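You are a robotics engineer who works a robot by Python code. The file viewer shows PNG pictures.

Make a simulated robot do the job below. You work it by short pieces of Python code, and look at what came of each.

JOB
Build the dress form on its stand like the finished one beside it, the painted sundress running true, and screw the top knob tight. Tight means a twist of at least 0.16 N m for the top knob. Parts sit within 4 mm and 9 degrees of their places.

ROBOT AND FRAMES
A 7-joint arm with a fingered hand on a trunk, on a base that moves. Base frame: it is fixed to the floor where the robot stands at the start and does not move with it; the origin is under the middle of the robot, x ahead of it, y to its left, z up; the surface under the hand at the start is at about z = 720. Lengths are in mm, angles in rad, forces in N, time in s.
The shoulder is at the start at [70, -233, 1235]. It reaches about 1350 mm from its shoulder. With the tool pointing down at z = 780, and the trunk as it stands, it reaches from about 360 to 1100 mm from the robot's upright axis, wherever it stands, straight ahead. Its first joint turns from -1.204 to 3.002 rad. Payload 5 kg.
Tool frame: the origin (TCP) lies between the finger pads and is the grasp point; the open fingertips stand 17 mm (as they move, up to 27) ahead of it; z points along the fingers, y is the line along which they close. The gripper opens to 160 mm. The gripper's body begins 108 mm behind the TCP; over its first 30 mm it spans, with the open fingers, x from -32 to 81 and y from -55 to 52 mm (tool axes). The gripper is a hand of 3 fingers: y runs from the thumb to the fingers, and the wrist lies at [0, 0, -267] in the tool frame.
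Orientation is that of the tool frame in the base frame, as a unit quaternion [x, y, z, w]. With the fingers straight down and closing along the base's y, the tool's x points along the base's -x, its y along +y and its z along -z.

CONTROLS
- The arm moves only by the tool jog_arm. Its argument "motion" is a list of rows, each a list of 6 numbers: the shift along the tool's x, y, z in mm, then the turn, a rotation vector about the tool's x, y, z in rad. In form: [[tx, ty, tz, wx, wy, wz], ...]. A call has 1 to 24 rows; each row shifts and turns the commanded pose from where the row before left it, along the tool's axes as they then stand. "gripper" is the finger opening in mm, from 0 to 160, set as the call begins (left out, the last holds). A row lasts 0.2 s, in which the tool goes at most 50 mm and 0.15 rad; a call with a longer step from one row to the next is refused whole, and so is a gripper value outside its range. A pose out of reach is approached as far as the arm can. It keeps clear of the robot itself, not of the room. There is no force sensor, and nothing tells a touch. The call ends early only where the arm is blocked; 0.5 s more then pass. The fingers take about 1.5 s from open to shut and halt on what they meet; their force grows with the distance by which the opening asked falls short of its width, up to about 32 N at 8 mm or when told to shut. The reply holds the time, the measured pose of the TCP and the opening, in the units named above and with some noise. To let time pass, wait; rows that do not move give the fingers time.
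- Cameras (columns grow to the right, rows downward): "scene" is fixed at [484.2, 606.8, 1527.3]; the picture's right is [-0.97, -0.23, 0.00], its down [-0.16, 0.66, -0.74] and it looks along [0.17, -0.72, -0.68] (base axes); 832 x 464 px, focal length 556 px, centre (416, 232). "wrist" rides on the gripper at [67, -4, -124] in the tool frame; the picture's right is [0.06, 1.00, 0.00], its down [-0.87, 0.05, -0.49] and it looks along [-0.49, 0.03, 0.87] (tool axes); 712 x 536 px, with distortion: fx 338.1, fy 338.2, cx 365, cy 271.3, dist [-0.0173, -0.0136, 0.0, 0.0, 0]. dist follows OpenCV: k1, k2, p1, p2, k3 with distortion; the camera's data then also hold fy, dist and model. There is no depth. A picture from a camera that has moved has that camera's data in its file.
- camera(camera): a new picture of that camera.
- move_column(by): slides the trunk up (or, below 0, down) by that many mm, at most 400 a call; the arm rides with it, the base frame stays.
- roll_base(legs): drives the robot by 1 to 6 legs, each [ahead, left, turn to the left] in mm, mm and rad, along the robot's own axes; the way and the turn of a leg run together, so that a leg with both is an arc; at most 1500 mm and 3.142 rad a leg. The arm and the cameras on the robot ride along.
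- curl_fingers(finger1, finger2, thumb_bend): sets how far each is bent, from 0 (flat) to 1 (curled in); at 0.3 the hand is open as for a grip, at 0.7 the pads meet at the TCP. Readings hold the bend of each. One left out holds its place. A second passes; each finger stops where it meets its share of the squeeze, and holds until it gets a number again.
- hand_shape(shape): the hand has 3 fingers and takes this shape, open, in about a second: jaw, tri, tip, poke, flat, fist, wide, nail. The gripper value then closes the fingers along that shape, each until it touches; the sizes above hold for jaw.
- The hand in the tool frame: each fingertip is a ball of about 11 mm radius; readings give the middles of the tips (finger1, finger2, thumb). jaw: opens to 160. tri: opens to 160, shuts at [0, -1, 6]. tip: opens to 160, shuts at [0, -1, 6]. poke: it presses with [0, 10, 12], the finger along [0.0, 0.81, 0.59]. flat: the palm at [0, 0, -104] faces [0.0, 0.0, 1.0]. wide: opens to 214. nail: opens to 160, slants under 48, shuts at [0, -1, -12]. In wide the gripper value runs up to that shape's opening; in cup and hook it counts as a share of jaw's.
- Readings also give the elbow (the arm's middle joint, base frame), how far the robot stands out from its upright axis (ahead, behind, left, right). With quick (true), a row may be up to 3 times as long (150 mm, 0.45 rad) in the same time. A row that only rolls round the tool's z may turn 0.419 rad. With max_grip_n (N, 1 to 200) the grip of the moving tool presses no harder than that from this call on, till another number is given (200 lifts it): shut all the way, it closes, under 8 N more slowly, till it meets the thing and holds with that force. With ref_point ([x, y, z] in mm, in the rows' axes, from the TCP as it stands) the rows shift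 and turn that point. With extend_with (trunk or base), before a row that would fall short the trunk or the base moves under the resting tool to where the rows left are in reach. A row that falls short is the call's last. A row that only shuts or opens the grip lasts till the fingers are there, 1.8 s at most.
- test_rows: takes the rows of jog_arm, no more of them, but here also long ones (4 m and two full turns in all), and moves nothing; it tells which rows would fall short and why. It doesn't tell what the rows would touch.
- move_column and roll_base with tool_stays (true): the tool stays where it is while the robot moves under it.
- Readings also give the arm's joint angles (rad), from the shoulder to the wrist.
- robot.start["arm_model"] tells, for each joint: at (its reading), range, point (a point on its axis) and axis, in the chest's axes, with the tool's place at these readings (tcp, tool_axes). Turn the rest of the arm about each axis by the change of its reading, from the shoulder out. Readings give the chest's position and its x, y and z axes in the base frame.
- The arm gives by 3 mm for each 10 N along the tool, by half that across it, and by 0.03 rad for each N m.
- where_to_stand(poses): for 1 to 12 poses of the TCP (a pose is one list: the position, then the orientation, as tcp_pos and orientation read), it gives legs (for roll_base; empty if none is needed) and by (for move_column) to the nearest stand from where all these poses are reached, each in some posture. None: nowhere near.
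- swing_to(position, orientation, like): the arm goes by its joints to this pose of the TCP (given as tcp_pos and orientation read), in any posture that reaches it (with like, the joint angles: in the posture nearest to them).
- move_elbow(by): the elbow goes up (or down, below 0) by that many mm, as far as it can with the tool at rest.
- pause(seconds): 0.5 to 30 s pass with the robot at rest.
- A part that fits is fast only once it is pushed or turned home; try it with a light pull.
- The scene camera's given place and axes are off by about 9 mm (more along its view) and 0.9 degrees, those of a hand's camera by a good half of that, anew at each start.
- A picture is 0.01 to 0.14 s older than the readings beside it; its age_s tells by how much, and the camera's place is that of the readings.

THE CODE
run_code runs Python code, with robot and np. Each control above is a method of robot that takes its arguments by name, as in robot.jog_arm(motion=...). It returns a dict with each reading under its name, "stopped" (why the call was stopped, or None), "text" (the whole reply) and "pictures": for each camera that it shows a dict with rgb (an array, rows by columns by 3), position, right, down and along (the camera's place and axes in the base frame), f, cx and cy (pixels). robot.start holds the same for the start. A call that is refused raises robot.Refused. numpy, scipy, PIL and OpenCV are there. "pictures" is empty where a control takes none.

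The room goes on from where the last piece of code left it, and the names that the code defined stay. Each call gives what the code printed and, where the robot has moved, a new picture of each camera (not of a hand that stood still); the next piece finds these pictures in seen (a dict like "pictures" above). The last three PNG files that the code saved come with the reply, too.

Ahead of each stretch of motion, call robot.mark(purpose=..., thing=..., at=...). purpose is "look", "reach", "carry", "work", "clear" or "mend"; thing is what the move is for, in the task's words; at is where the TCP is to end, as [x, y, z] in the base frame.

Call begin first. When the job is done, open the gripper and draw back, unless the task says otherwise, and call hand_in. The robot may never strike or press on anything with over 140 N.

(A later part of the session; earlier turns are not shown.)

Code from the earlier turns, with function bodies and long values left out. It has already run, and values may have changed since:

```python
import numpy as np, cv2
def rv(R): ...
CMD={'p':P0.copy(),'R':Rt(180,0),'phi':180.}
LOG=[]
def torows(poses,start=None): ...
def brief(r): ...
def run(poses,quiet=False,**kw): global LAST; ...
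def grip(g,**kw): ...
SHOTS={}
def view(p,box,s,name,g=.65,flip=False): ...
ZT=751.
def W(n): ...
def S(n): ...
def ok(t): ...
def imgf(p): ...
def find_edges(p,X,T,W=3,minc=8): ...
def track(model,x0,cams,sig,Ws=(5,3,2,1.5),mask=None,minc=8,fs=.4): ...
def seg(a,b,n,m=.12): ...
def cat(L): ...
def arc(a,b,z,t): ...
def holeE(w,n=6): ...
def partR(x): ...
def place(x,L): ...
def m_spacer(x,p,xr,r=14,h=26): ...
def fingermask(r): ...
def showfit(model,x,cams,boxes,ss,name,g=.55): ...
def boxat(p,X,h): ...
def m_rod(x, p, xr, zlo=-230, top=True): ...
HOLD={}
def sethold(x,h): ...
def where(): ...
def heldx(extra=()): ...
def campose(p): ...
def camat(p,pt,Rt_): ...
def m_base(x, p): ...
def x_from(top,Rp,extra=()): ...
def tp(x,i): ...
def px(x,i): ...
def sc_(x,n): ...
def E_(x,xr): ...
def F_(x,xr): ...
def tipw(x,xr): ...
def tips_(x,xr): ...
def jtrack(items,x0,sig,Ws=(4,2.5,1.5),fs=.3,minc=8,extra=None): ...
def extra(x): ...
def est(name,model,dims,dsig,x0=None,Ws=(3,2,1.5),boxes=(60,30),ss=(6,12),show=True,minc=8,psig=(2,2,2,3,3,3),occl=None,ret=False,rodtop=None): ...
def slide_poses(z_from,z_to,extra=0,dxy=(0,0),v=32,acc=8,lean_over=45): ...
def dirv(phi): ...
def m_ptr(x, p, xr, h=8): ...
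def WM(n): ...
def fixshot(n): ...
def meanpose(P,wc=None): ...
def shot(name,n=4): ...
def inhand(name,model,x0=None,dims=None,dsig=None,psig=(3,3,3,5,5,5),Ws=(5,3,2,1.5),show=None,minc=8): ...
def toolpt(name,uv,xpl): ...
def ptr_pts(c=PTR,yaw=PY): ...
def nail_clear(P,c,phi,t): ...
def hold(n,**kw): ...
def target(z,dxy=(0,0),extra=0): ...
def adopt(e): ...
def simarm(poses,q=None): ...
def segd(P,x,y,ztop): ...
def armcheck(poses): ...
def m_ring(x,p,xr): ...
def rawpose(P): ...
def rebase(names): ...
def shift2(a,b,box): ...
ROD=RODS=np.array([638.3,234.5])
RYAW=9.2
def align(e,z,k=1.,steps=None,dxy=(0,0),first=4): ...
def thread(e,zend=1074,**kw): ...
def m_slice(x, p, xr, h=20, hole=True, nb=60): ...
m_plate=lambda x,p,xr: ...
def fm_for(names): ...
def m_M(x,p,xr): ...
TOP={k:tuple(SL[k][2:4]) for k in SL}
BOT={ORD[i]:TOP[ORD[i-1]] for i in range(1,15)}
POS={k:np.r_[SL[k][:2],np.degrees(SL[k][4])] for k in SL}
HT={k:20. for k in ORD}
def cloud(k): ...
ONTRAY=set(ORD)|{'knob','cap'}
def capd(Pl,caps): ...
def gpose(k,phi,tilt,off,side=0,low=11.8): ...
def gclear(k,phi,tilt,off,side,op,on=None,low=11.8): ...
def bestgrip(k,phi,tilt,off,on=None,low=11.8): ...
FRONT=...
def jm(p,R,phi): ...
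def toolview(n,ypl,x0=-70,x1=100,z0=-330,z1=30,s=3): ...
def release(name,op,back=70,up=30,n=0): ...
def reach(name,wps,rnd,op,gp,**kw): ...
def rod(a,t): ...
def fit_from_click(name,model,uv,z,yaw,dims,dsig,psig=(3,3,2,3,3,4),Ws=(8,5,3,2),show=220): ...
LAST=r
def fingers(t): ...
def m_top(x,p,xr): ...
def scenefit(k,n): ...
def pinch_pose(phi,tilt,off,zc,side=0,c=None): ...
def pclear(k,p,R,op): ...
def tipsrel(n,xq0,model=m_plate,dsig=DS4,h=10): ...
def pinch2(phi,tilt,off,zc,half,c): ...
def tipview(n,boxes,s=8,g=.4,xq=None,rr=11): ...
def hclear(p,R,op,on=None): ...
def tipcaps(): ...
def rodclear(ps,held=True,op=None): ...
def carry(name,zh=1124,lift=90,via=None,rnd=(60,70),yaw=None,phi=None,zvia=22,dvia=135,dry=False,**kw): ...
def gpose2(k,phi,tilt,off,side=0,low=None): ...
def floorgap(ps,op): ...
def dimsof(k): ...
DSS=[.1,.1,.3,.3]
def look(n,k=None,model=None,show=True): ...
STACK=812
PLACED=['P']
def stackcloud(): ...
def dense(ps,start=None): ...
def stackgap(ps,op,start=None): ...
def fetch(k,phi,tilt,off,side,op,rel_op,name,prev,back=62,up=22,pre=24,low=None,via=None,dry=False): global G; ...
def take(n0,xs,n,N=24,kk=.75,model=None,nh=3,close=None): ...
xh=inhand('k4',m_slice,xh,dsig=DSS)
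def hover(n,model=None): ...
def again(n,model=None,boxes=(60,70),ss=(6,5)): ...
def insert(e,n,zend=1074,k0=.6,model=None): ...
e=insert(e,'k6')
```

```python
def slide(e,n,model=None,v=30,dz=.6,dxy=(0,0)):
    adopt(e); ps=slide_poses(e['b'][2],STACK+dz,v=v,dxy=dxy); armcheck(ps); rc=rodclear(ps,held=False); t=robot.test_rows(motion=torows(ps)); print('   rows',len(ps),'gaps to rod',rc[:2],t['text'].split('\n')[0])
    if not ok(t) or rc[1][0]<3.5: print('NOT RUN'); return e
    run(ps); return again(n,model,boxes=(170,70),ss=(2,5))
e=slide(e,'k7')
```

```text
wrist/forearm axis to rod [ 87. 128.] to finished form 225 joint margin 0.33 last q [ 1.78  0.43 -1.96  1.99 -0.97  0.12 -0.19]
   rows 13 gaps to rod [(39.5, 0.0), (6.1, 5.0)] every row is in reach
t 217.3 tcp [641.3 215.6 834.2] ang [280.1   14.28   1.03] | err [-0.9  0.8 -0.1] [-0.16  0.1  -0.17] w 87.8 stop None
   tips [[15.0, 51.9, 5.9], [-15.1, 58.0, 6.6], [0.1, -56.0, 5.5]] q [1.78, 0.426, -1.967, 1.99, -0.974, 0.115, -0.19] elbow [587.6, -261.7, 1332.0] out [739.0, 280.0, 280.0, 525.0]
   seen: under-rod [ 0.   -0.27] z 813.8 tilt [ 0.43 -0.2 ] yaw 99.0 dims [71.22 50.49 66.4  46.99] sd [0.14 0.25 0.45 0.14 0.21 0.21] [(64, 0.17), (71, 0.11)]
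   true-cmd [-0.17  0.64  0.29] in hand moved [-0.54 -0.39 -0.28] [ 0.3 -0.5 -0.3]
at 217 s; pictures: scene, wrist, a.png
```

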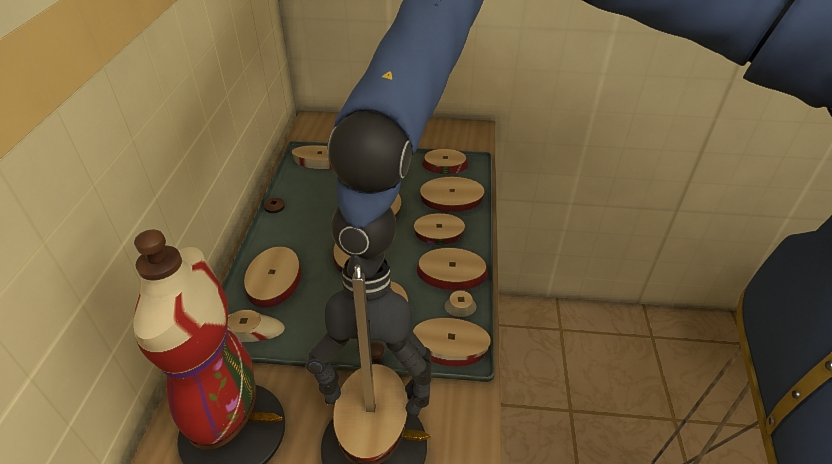

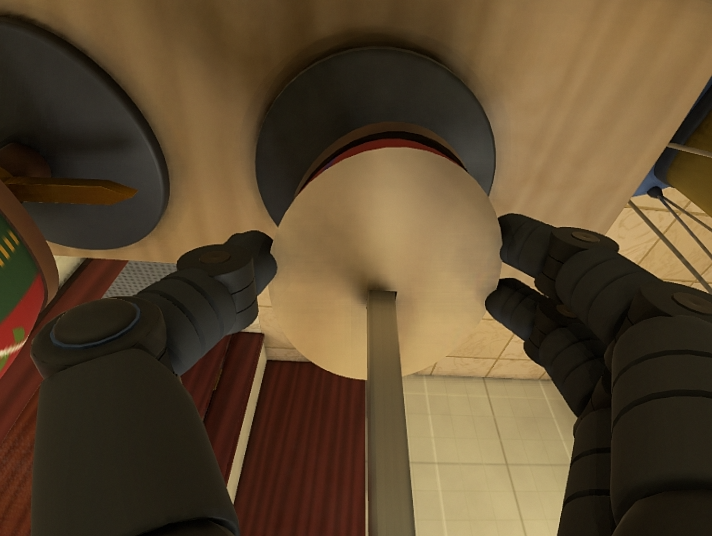

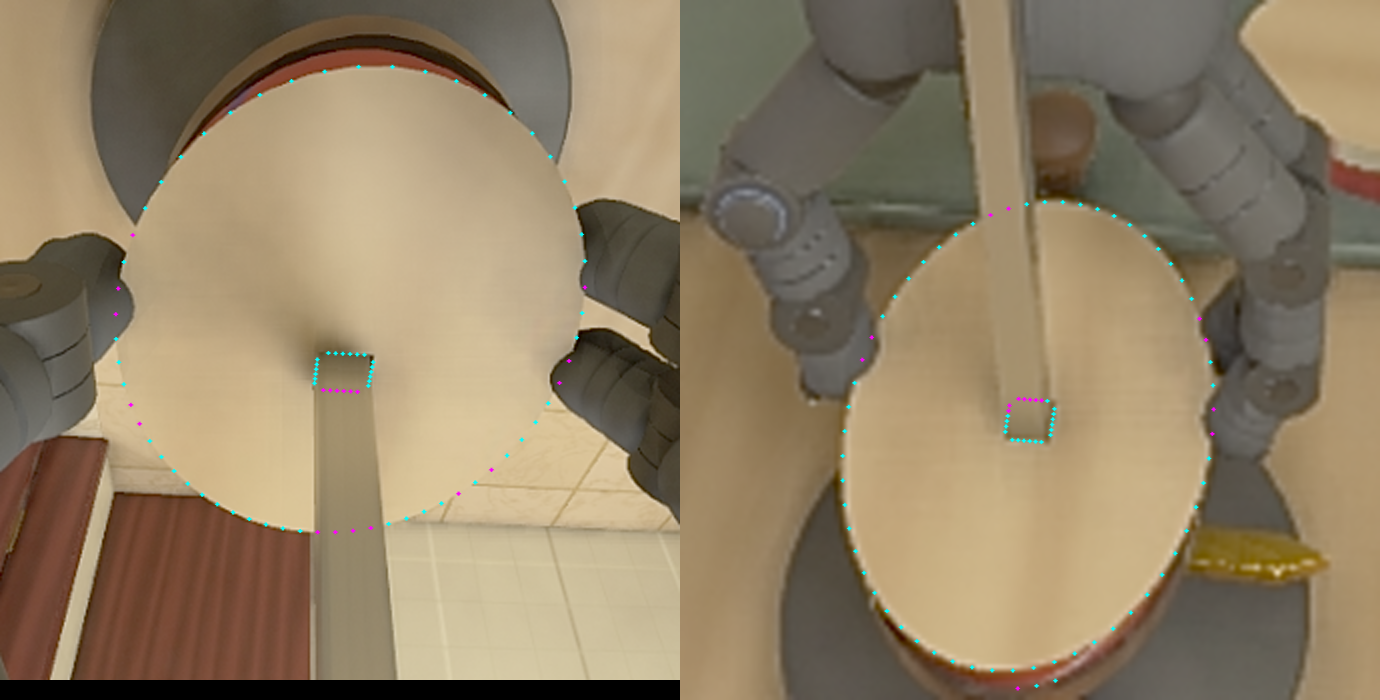

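```python
def placed(k):
    global STACK
    PLACED.append(k); STACK+=HT[k]
placed('K')
r_=fetch('B',375.7,14,17,2,112,112,'slice B (second)','slice K (lowest)',back=70,up=12)
if r_: xs=look('b1')
```

```text
grip gaps {'B': 3.5, 'C': 4.3, 'A': 13.7}
   wrist/forearm axis to rod [100. 140.] to finished form 228 joint margin -0.03 last q [ 2.04  0.89 -2.6   1.72 -1.12  0.3  -2.73]
   rows 17 gaps to rod [(48.1, 0.0), (9.3, 0.0)] to tray things (14.0, 'B', 16) to stack 6 [6]
   every row is in reach
t 222.6 tcp [ 649.6 -378.5  773.9] ang [15.57 14.31  0.36] | err [-3.  -1.4  3.6] [-0.44  0.2  -0.13] w 108.2 stop None
   tips [[15.6, 67.4, 5.8], [-15.4, 67.2, 6.0], [0.0, -67.5, 5.3]] q [1.967, 0.96, -2.429, 1.719, -1.255, 0.234, -2.752] elbow [394.2, -510.4, 1343.5] out [793.0, 280.0, 280.0, 786.0]
   seen [ 635.95 -379.78  743.59   -0.1    -0.05   15.51   72.82   51.9    71.18   50.42] shift [ 1.7   0.36 -0.87] 84 0.08 pose-cmd [-1.77 -0.85  2.72]
at 223 s; pictures: scene, wrist, a.png
```

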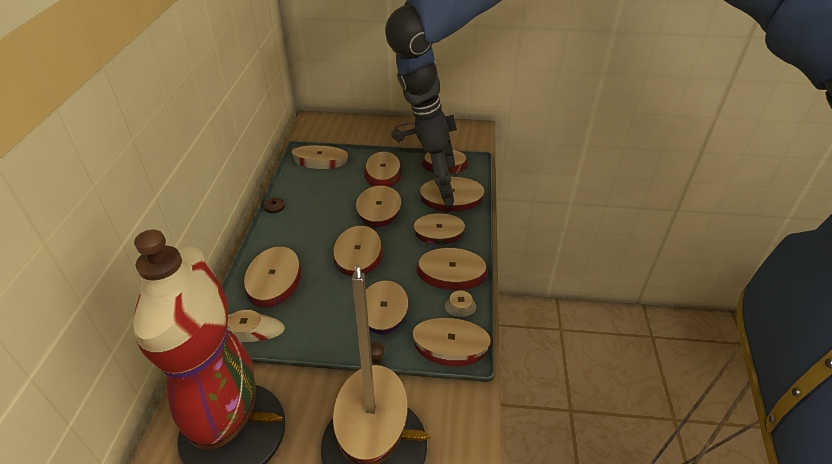

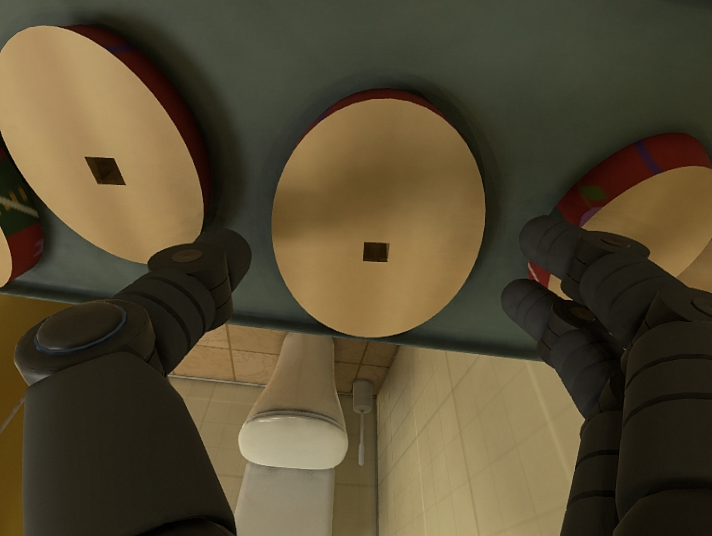

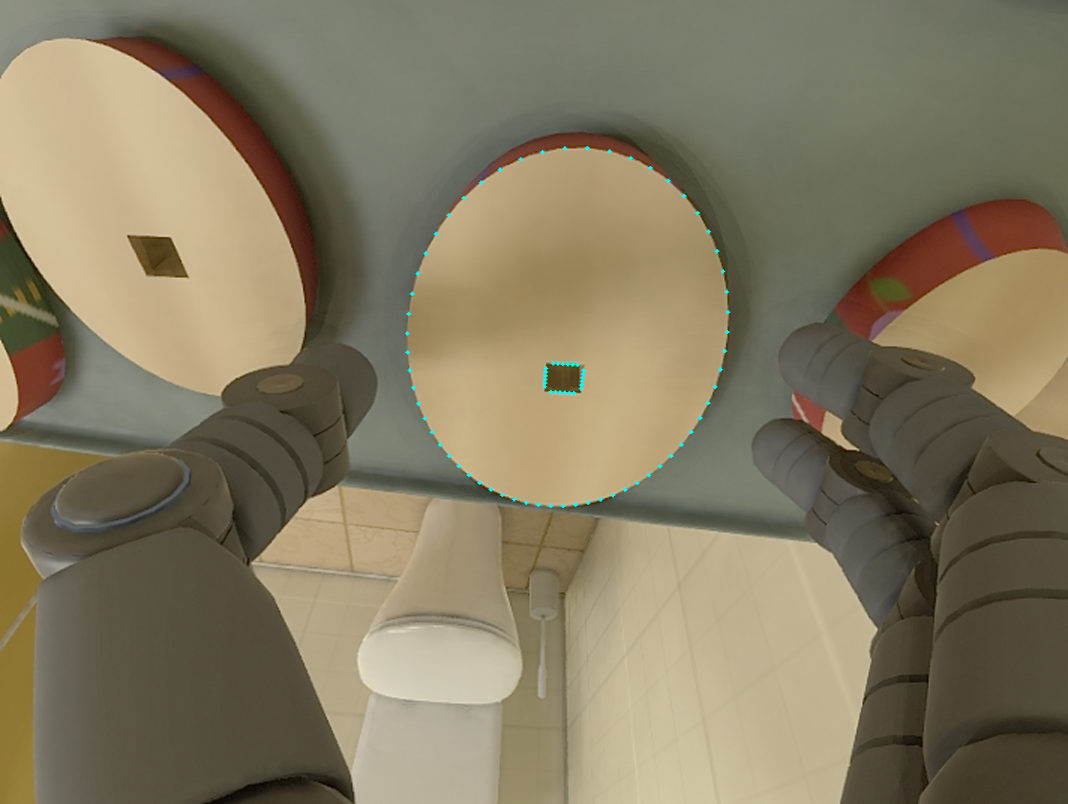

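```python
def tiph(n,xs,model):
    shot(n,2); w=W(n); xq,inf=track(model,xs,[w],np.r_[4,4,3,.5,.5,3,DSS],Ws=(6,4,3,2,1.5),mask=fingermask(LAST)); p_,R_=meanpose(SHOTS[n][0]); Rp=partR(xq)
    T=np.array(LAST['fingertips']); T[:,2]=[6.2,6.2,5.0]; T[:,0]=[15,-15,0]; rel=(p_+T@R_.T-xq[:3])@Rp+[0,0,20]; print('   tips before closing',rel.round(1).tolist(),inf['n'],inf['med']); return xq,rel
def take(n0,xs,n,N=24,kk=.75,model=None,nh=3,close=None,hmax=14.6):
    k=G['k']; model=model or (m_M if k=='M' else m_slice)
    ep=meanpose(SHOTS[n0][0])[0]-CMD['p']; gp,gR=gpose2(k,G['phi'],G['tilt'],G['off'],G['side'],G['low'])
    d=xs[:3]-np.r_[POS[k][:2],ZT]; gp=gp+d-ep*[kk,kk,.9]
    h=CMD['p'][2]-gp[2]; lat=gp-CMD['p']; lat[2]=0
    ps=[(CMD['p']+lat*a-[0,0,h*b],gR,G['phi']) for a,b in ((.6,.1),(1,.34),(1,.68),(1,.92),(1,1))]
    run(ps,quiet=True); xs,rel=tiph(n+'p',xs,model); extra=0
    if rel[:,2].min()>hmax+3 or LAST['stopped']: print('TIPS TOO HIGH'); brief(LAST); return None
    if rel[:,2].min()>hmax: extra=rel[:,2].min()-hmax+1.8
    run([(CMD['p']-[0,0,extra],CMD['R'],CMD['phi'])]*(nh+2),gripper=close or max(0,G['op']-34),max_grip_n=N,quiet=True); hold(1); shot(n,4)
    HOLD.update(h=20,ab=tuple(np.maximum(TOP[k],BOT[k]))); yw=(POS[k][2]+RYAW+180-FRONT[k])%360; HOLD['yaw']=RYAW+90*round((yw-RYAW)/90); HOLD.pop('loc',None)
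    xh=inhand(n,model,xs,dsig=DSS,psig=(4,4,3,3,3,5),Ws=(10,6,4,3,2,1.5),show=170); tipsrel(n,xh,model,DSS,20); print('   wanted yaw',HOLD['yaw'],round(yw,1)); return xh
xh=take('b1',xs,'b2',nh=4)
```

```text
tips before closing [[31.7, -70.5, 13.2], [2.6, -70.3, 20.6], [17.3, 64.4, 17.3]] 89 0.08
t 226.2 tcp [ 654.  -378.1  747.1] ang [15.57 14.31  0.36] | err [-1.6 -2.   4.1] [-0.44  0.2  -0.13] w 92.5 stop None
   tips [[14.6, 53.7, 6.3], [-14.9, 59.3, 5.9], [0.0, -59.0, 4.6]] q [1.899, 0.965, -2.374, 1.693, -1.262, 0.204, -2.765] elbow [402.0, -508.8, 1318.3] out [799.0, 280.0, 280.0, 786.0]
   in hand [-13.37  -0.39  26.33] world tilt/yaw [ 0.2 -0.1 14.7]  n 84 med 0.1
b2 [ 636.08 -382.43  743.26    0.2    -0.06   14.69] 84 0.11 tcp rel [19.46  0.13 22.18] ang [ 0.87 14.36  0.58] tips [[32.9, -53.5, 13.0], [4.5, -59.4, 20.8], [17.4, 59.1, 17.1]]
   wanted yaw 279.2 279.1
at 226 s; pictures: scene, wrist, a.png
```

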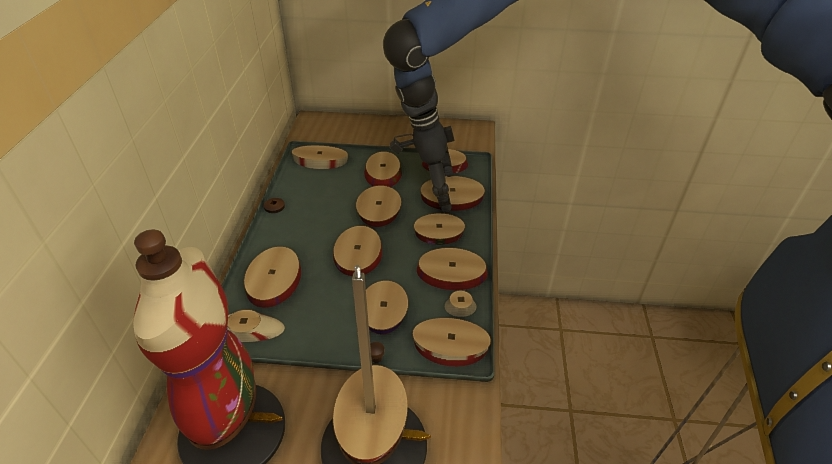

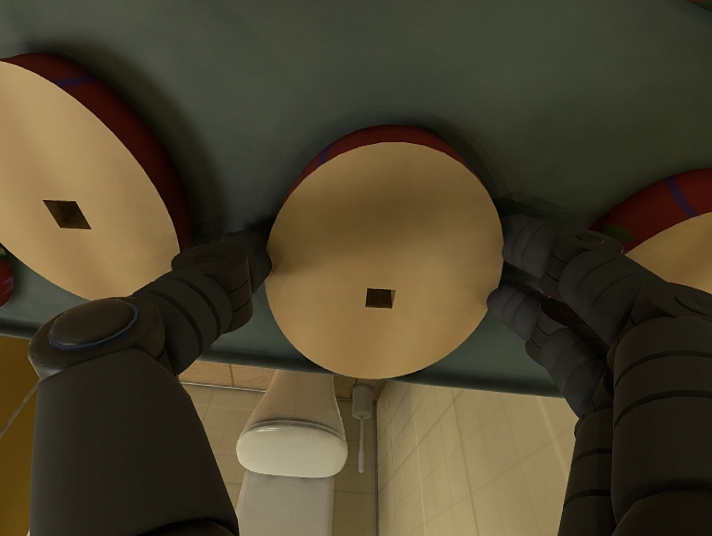

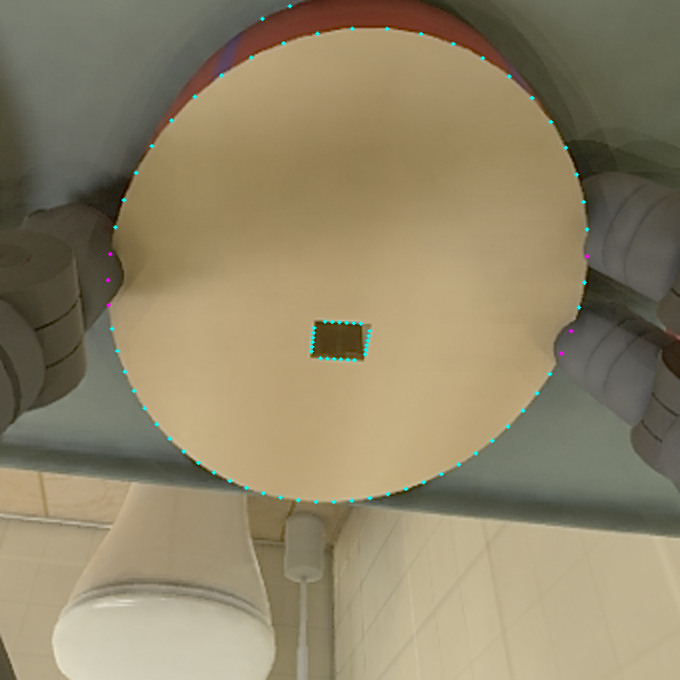

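```python
ONTRAY.discard('B')
if carry(G['name'],lift=70,zvia=18): e=hover('b3'); view(S('b3'),(100,180,460,464),3.5,'b.png')
```

```text
wrist/forearm axis to rod [302. 386.] to finished form 310 joint margin 0.04 last q [ 2.09  0.47 -1.67  1.95 -1.25  0.55 -0.14]
20 every row is in reach
fingertips at the last pose, as now bent (base frame): [[590.0, 195.0, 1137.0], [580.0, 222.0, 1144.0], [699.0, 228.0, 1140.0]]
   gaps to rod (fingers, hand, part) [(52.5, 19.8), (66.7, 19.8), (10.0, 19.8)]
t 230.7 tcp [ 640.4  216.  1146.6] ang [279.97  13.67   0.69] | err [-1.1  0.7  0.4] [-0.7  -0.01 -0.1 ] w 92.3 stop None
   tips [[14.6, 53.7, 6.3], [-14.9, 59.3, 5.9], [0.2, -58.1, 5.6]] q [2.176, 0.452, -1.784, 1.96, -1.148, 0.578, -0.113] elbow [502.8, -278.0, 1524.5] out [738.0, 280.0, 280.0, 532.0]
   in hand [-12.84  -0.55  26.82] world tilt/yaw [ -2.2  -0.3 -80.9] moved [ 0.54 -0.16  0.49] [0.2 1.6 0.1] n 86 med 0.09
   seen: under-rod [-1.34  1.1 ] z 1122.3 tilt [-2.33 -0.18] yaw -80.8 dims [72.92 51.97 71.11 50.29] sd [0.14 0.3  0.33 0.1  0.11 0.15] [(86, 0.09), (91, 0.09), (14, 0.1)]
   true-cmd [-1.4   1.66 -0.77] in hand moved [-0.08 -0.    0.12] [ 0.1  0.  -0.1]
at 231 s; pictures: scene, wrist, a.png, b.png
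```

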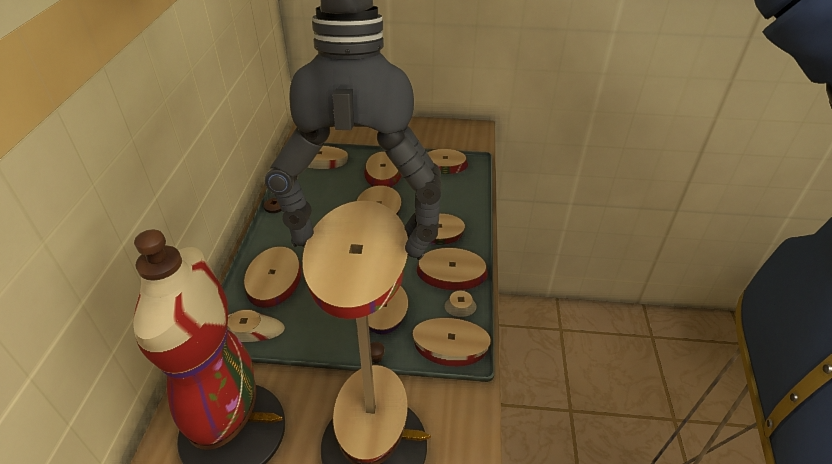

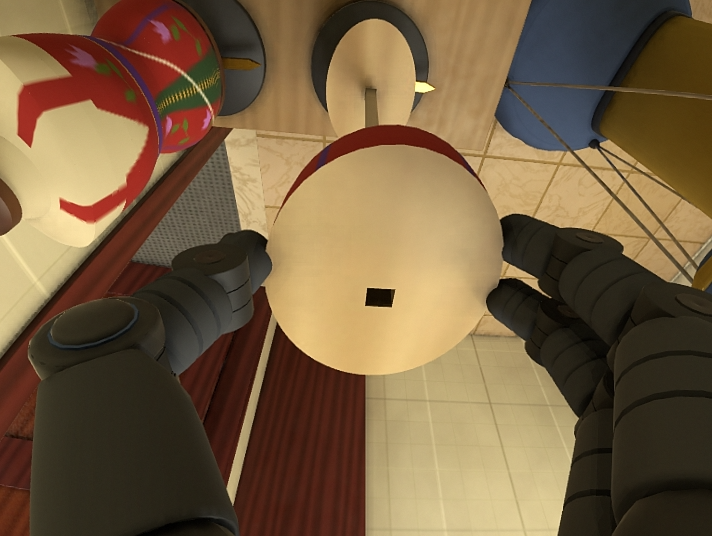

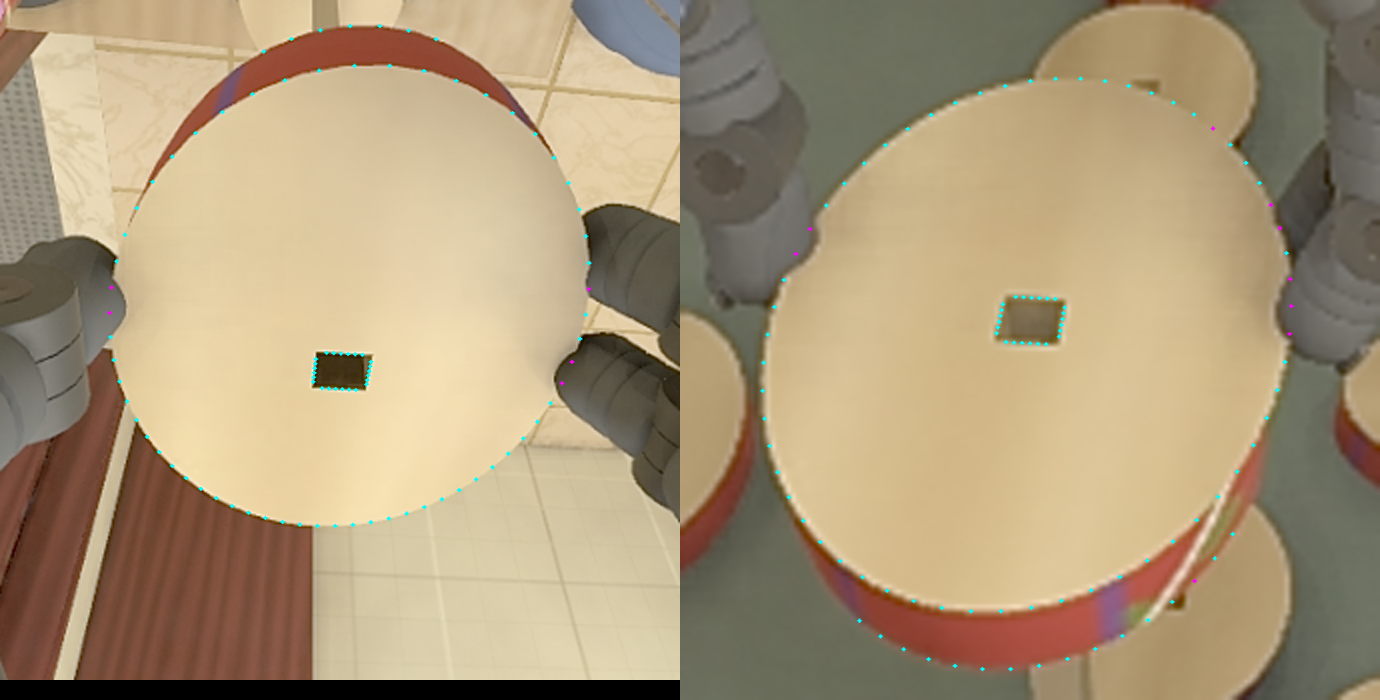

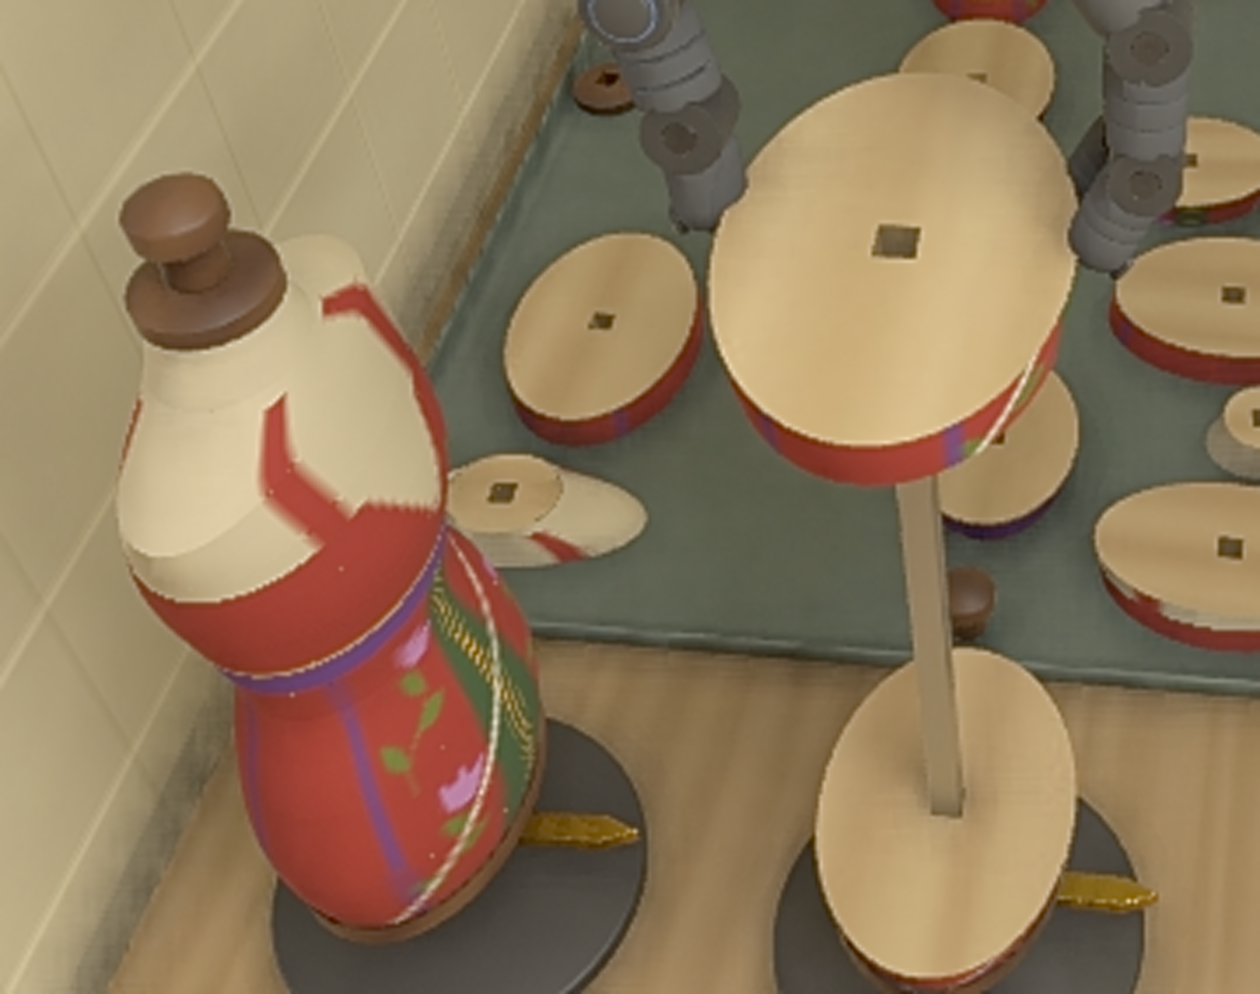

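```python
e=insert(e,'b4')
if e.get('on'): e=slide(e,'b5',dz=0)
```

```text
seen: under-rod [-0.24  0.07] z 1104.1 tilt [0.   0.05] yaw -80.8 dims [72.91 51.96 71.09 50.32] sd [0.14 0.3  0.33 0.1  0.11 0.15] [(87, 0.09), (96, 0.1), (18, 0.14)]
   true-cmd [-1.07  1.08 -0.37] in hand moved [ 0.04 -0.   -0.03] [ 0.  0. -0.]
t 233.6 tcp [ 641.5  215.1 1096.3] ang [280.19  16.14   0.77] | err [-0.9  1.  -0.3] [-0.24  0.18  0.03] w 92.2 stop None
   tips [[14.6, 53.7, 6.3], [-14.9, 59.3, 5.9], [0.2, -58.1, 5.6]] q [2.107, 0.482, -1.805, 1.998, -1.089, 0.496, -0.106] elbow [519.1, -288.1, 1488.2] out [740.0, 280.0, 280.0, 549.0]
   seen: under-rod [0.04 0.35] z 1074.2 tilt [-0.04 -0.  ] yaw -80.8 dims [72.91 51.97 71.09 50.39] sd [0.14 0.3  0.36 0.11 0.13 0.16] [(85, 0.14), (92, 0.13), (8, 0.08)]
   true-cmd [-0.74  1.27 -0.1 ] in hand moved [ 0.06  0.06 -0.01] [ 0.   0.1 -0. ]
   on the rod: True
   wrist/forearm axis to rod [ 96. 147.] to finished form 228 joint margin 0.39 last q [ 1.82  0.45 -1.97  2.01 -0.94  0.15 -0.19]
   rows 12 gaps to rod [(40.8, 11.8), (10.5, 4.8)] every row is in reach
t 236.2 tcp [641.9 214.5 854.5] ang [280.19  16.14   0.77] | err [-0.5  0.4  0.1] [-0.24  0.18  0.03] w 91.1 stop None
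   tips [[14.6, 53.7, 6.3], [-14.9, 59.3, 5.9], [-0.1, -59.1, 4.9]] q [1.829, 0.447, -1.979, 2.011, -0.934, 0.154, -0.182] elbow [579.1, -273.7, 1354.5] out [740.0, 280.0, 280.0, 537.0]
   seen: under-rod [ 0.66 -0.22] z 832.4 tilt [-0.39 -0.2 ] yaw -80.9 dims [72.95 51.96 71.16 50.44] sd [0.14 0.25 0.44 0.13 0.19 0.2 ] [(74, 0.15), (86, 0.14)]
   true-cmd [-0.61  0.48  0.26] in hand moved [-0.12 -0.49  0.02] [0.1 0.4 0.1]
at 236 s; pictures: scene, wrist, a.png
```

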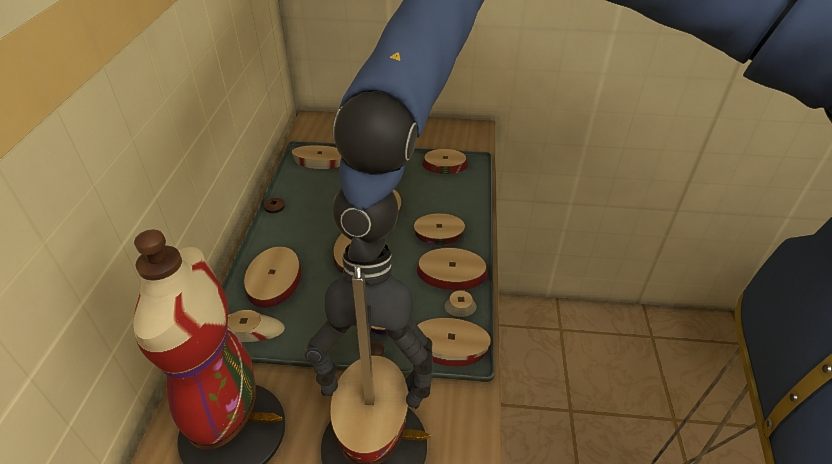

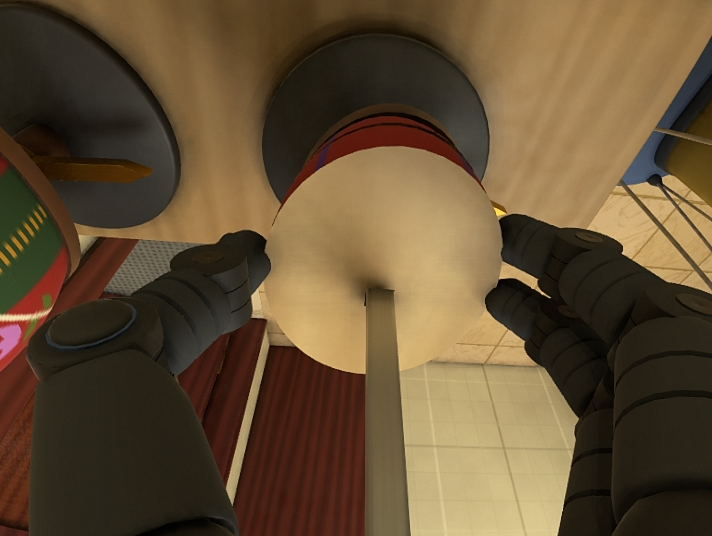

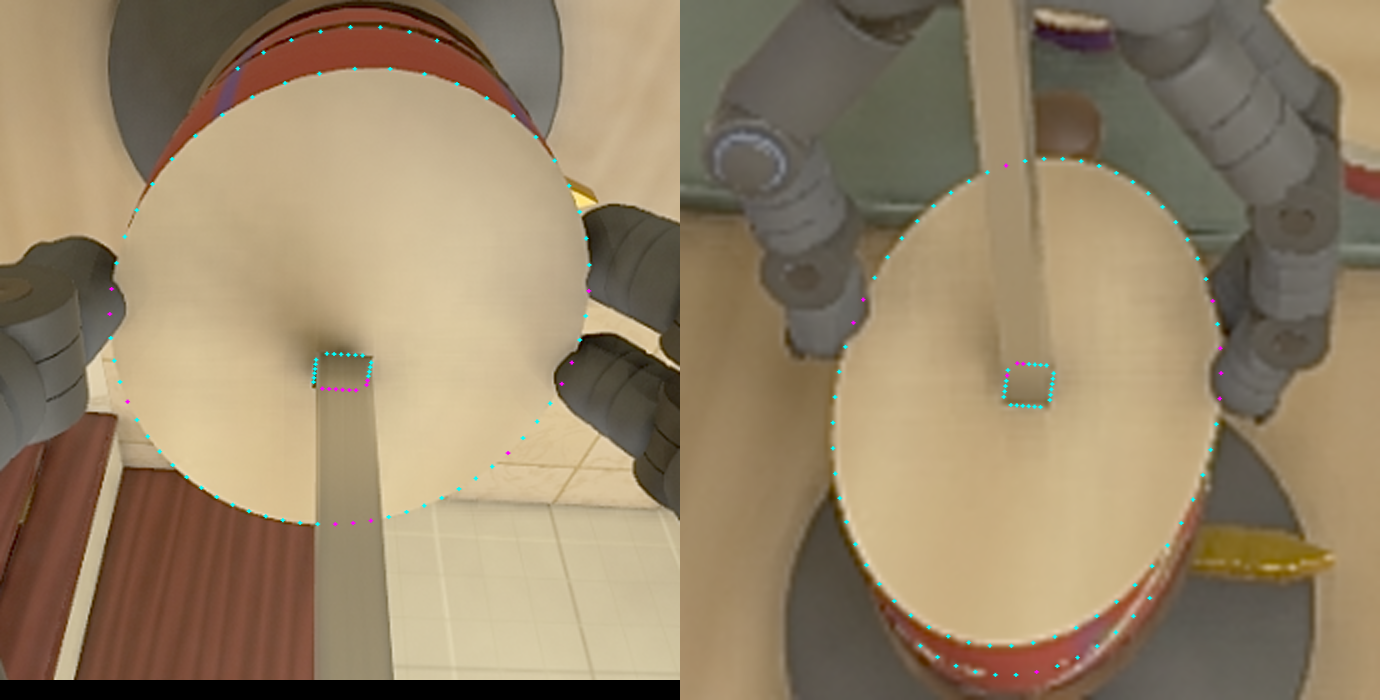

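```python
placed('B')
r_=fetch('L',97.9,14,17,0,112,112,'slice L (third)','slice B (second)',back=78,up=8)
if r_: xs=look('l1')
```

```text
grip gaps {'L': 6.3, 'rim': 9.3, 'M': 56.8}
   wrist/forearm axis to rod [110. 159.] to finished form 191 joint margin 0.05 last q [ 1.63  0.34 -1.96  1.22 -1.41 -0.    2.32]
   rows 27 gaps to rod [(48.1, 0.0), (13.9, 0.0)] to tray things (16.3, 'L', 26) to stack 2 [4]
   every row is in reach
NOT RUN [4, 4, 5, 5, 7, 8, 11, 13, 16, 19, 23, 28, 26, 24, 22, 20, 17, 15, 13, 11, 9, 7, 5, 4, 3, 3, 2, 2, 3, 3, 4, 6, 7, 9, 11, 12, 14, 16, 19, 21, 24, 27, 29, 31, 33, 35, 38, 40]
at 236 s; pictures: scene, wrist
```

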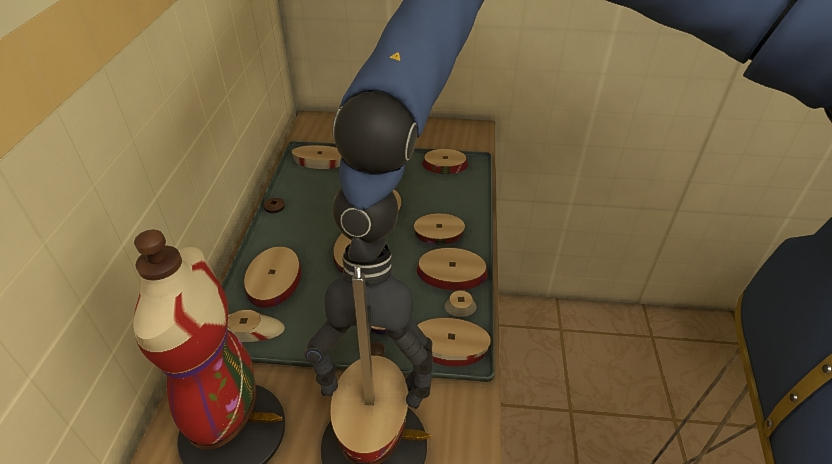

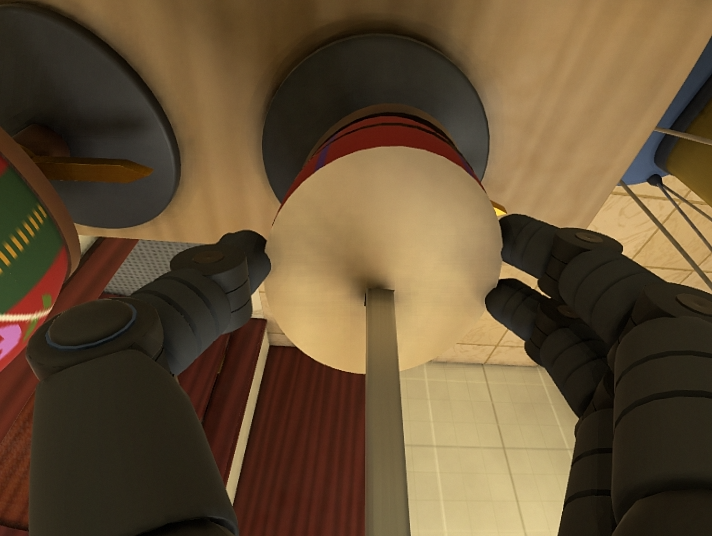

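```python
r_=fetch('L',97.9,14,17,0,112,112,'slice L (third)','slice B (second)',back=112,up=4)
if r_: xs=look('l1')
```

```text
grip gaps {'L': 6.3, 'rim': 9.3, 'M': 56.8}
   wrist/forearm axis to rod [110. 159.] to finished form 194 joint margin 0.05 last q [ 1.63  0.34 -1.96  1.23 -1.41 -0.    2.32]
   rows 28 gaps to rod [(48.1, 0.0), (13.9, 0.0)] to tray things (16.3, 'L', 27) to stack 4 [4]
   every row is in reach
t 244.4 tcp [925.2 -33.  772.5] ang [97.62 14.46 -0.48] | err [ 0.5 -2.8  2.2] [-0.52  0.41 -0.28] w 108.0 stop None
   tips [[14.7, 66.2, 5.9], [-14.4, 67.2, 6.0], [0.1, -67.8, 4.5]] q [1.716, 0.304, -2.133, 1.253, -1.306, 0.115, 2.375] elbow [616.6, -199.5, 1295.1] out [1017.0, 280.0, 280.0, 476.0]
   seen [927.72 -45.96 744.52   0.03   0.1   97.98  70.51  49.79  72.76  51.84] shift [0.46 2.57 0.05] 95 0.08 pose-cmd [ 0.3  -1.64  1.21]
at 244 s; pictures: scene, wrist, a.png
```

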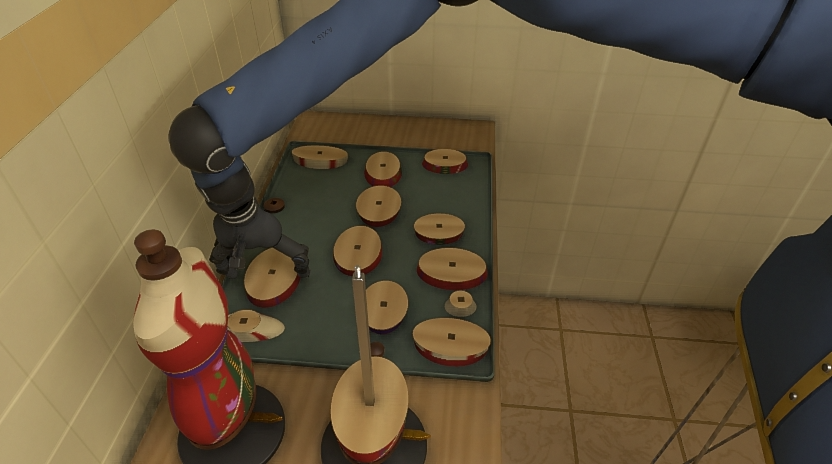

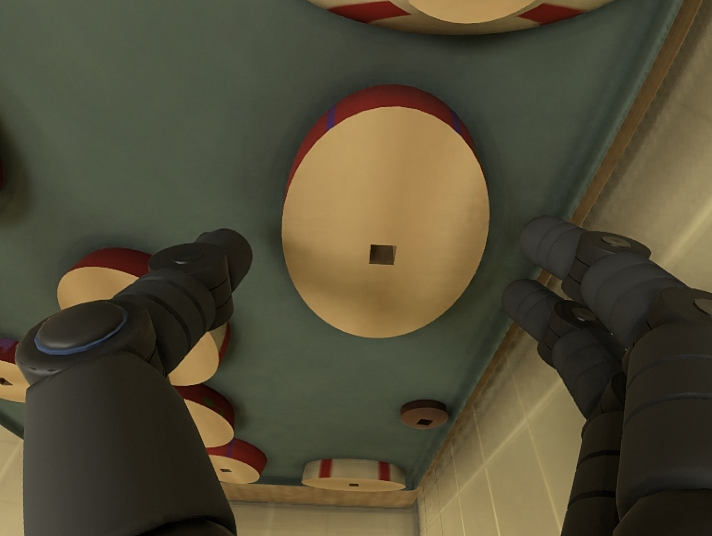

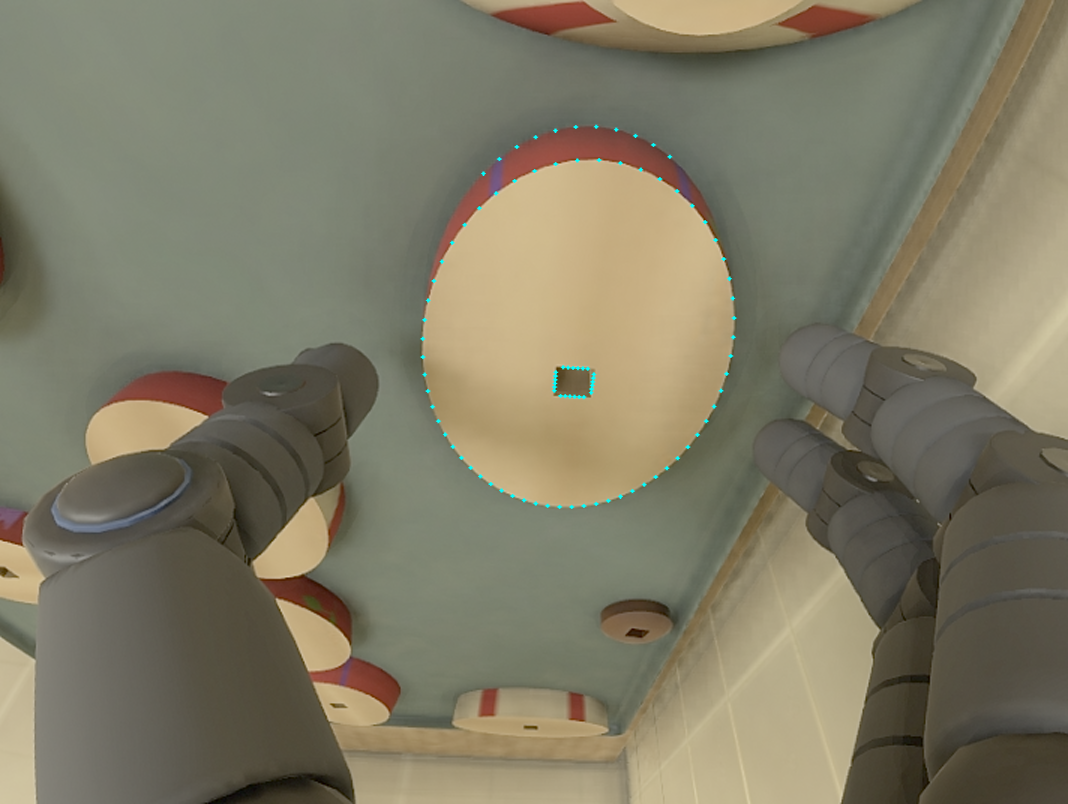

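```python
xh=take('l1',xs,'l2',nh=4)
```

```text
tips before closing [[31.6, -66.7, 12.4], [2.5, -67.1, 19.9], [17.9, 67.9, 17.6]] 97 0.07
t 248.1 tcp [925.2 -26.7 747. ] ang [97.67 14.41 -0.07] | err [ 0.2 -0.3  1.7] [-0.41  0.02 -0.23] w 89.7 stop None
   tips [[15.3, 54.0, 5.3], [-14.7, 58.5, 5.5], [0.7, -56.1, 4.8]] q [1.684, 0.293, -2.131, 1.236, -1.288, 0.093, 2.379] elbow [616.2, -194.6, 1275.9] out [1015.0, 280.0, 280.0, 470.0]
   in hand [-13.37   0.24  26.87] world tilt/yaw [ 0.1  0.1 97.3]  n 93 med 0.09
l2 [927.86 -46.18 743.96   0.05   0.07  97.27] 93 0.09 tcp rel [19.6   0.45 22.69] ang [ 0.5  14.39  0.08] tips [[33.6, -53.4, 13.8], [4.5, -58.2, 21.1], [18.6, 56.5, 17.8]]
   wanted yaw 279.2 279.1
at 248 s; pictures: scene, wrist, a.png
```

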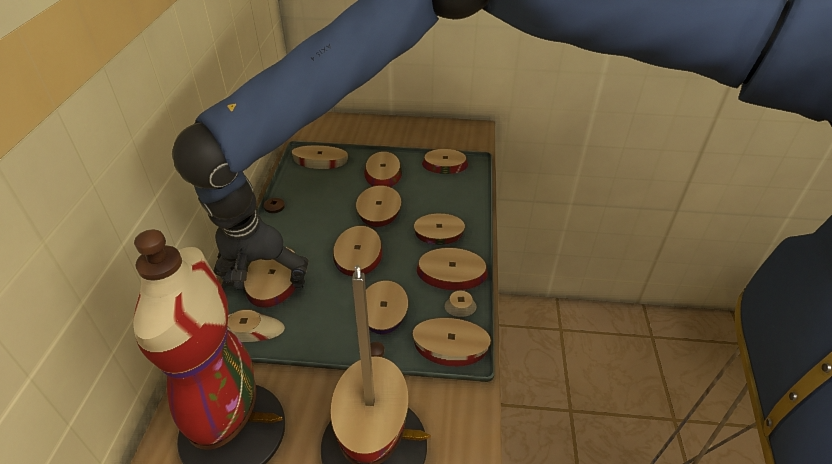

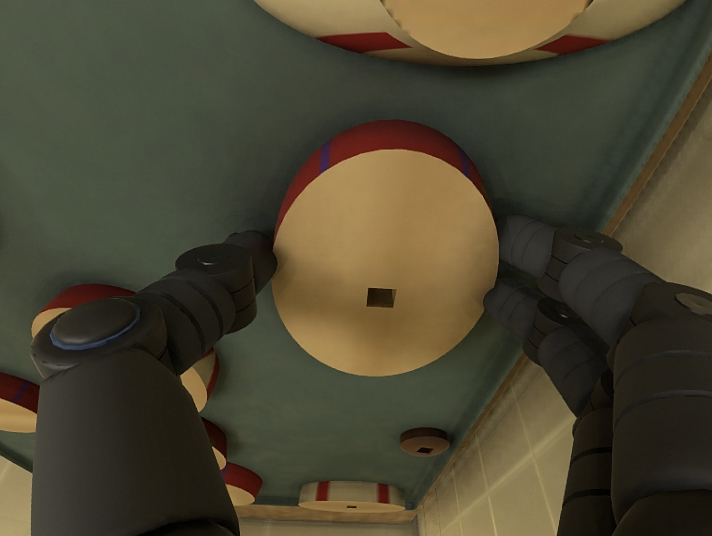

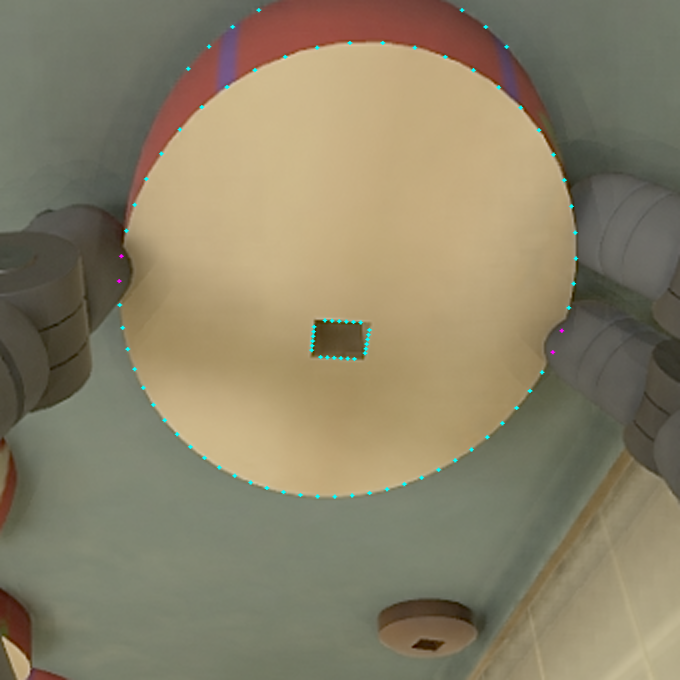

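```python
def lift(n,model=None,dz=14):
    k=G['k']; model=model or (m_M if k=='M' else m_slice); H0=dict(HOLD)
    robot.mark(purpose='carry',thing=G['name'],at=target(STACK)[0].tolist())
    run([(CMD['p']+[0,0,dz*f],CMD['R'],CMD['phi']) for f in (.2,.6,1)],quiet=True); shot(n,2)
    xh=inhand(n,model,None,dimsof(k),DSS,psig=(3,3,4,6,6,4),Ws=(10,6,4,3,2,1.5),show=170)
    good=np.linalg.norm(HOLD['loc']-H0['loc'])<2.2 and np.degrees(np.linalg.norm(rv(HOLD['R']@H0['R'].T)))<4 and abs(LAST['width']-LOG[-2][0]['width'])<5
    print('   held:',good,'w',LAST['width'],'top z',xh[2].round(1))
    if good: ONTRAY.discard(k)
    return good
if lift('l3') and carry(G['name'],lift=56,zvia=18,phi=279): e=hover('l4')
```

```text
in hand [-13.22   0.12  27.05] world tilt/yaw [ 0.6  0.3 97.3] moved [ 0.15 -0.12  0.17] [-0.   0.5 -0.1] n 93 med 0.07
   held: True w 89.8 top z 757.5
   wrist/forearm axis to rod [252. 269.] to finished form 197 joint margin 0.15 last q [ 2.29  0.44 -1.95  1.99 -0.95  0.6  -0.06]
24 every row is in reach
fingertips at the last pose, as now bent (base frame): [[590.0, 195.0, 1137.0], [581.0, 223.0, 1144.0], [697.0, 227.0, 1141.0]]
   gaps to rod (fingers, hand, part) [(46.8, 24.0), (67.5, 26.8), (10.0, 26.8)]
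t 256.7 tcp [ 639.5  216.  1147.7] ang [279.27  14.37   0.3 ] | err [-2.3  0.9  1. ] [-0.56  0.12 -0.36] w 89.6 stop None
   tips [[14.7, 53.2, 6.1], [-14.7, 56.4, 6.2], [-0.1, -56.2, 4.7]] q [2.323, 0.424, -1.995, 1.993, -0.911, 0.613, -0.035] elbow [465.6, -265.0, 1585.5] out [736.0, 280.0, 280.0, 526.0]
   in hand [-13.3    0.01  27.59] world tilt/yaw [ -1.    0.1 -81.3] moved [-0.08 -0.11  0.54] [0.1 0.5 0.2] n 92 med 0.08
   seen: under-rod [-2.41  1.35] z 1122.8 tilt [-1.06  0.18] yaw -81.3 dims [70.59 49.81 72.79 51.75] sd [0.14 0.3  0.33 0.1  0.11 0.14] [(92, 0.09), (98, 0.11), (13, 0.11)]
   true-cmd [-2.44  1.22 -0.47] in hand moved [-0.06  0.    0.1 ] [ 0.  0. -0.]
at 257 s; pictures: scene, wrist, a.png
```

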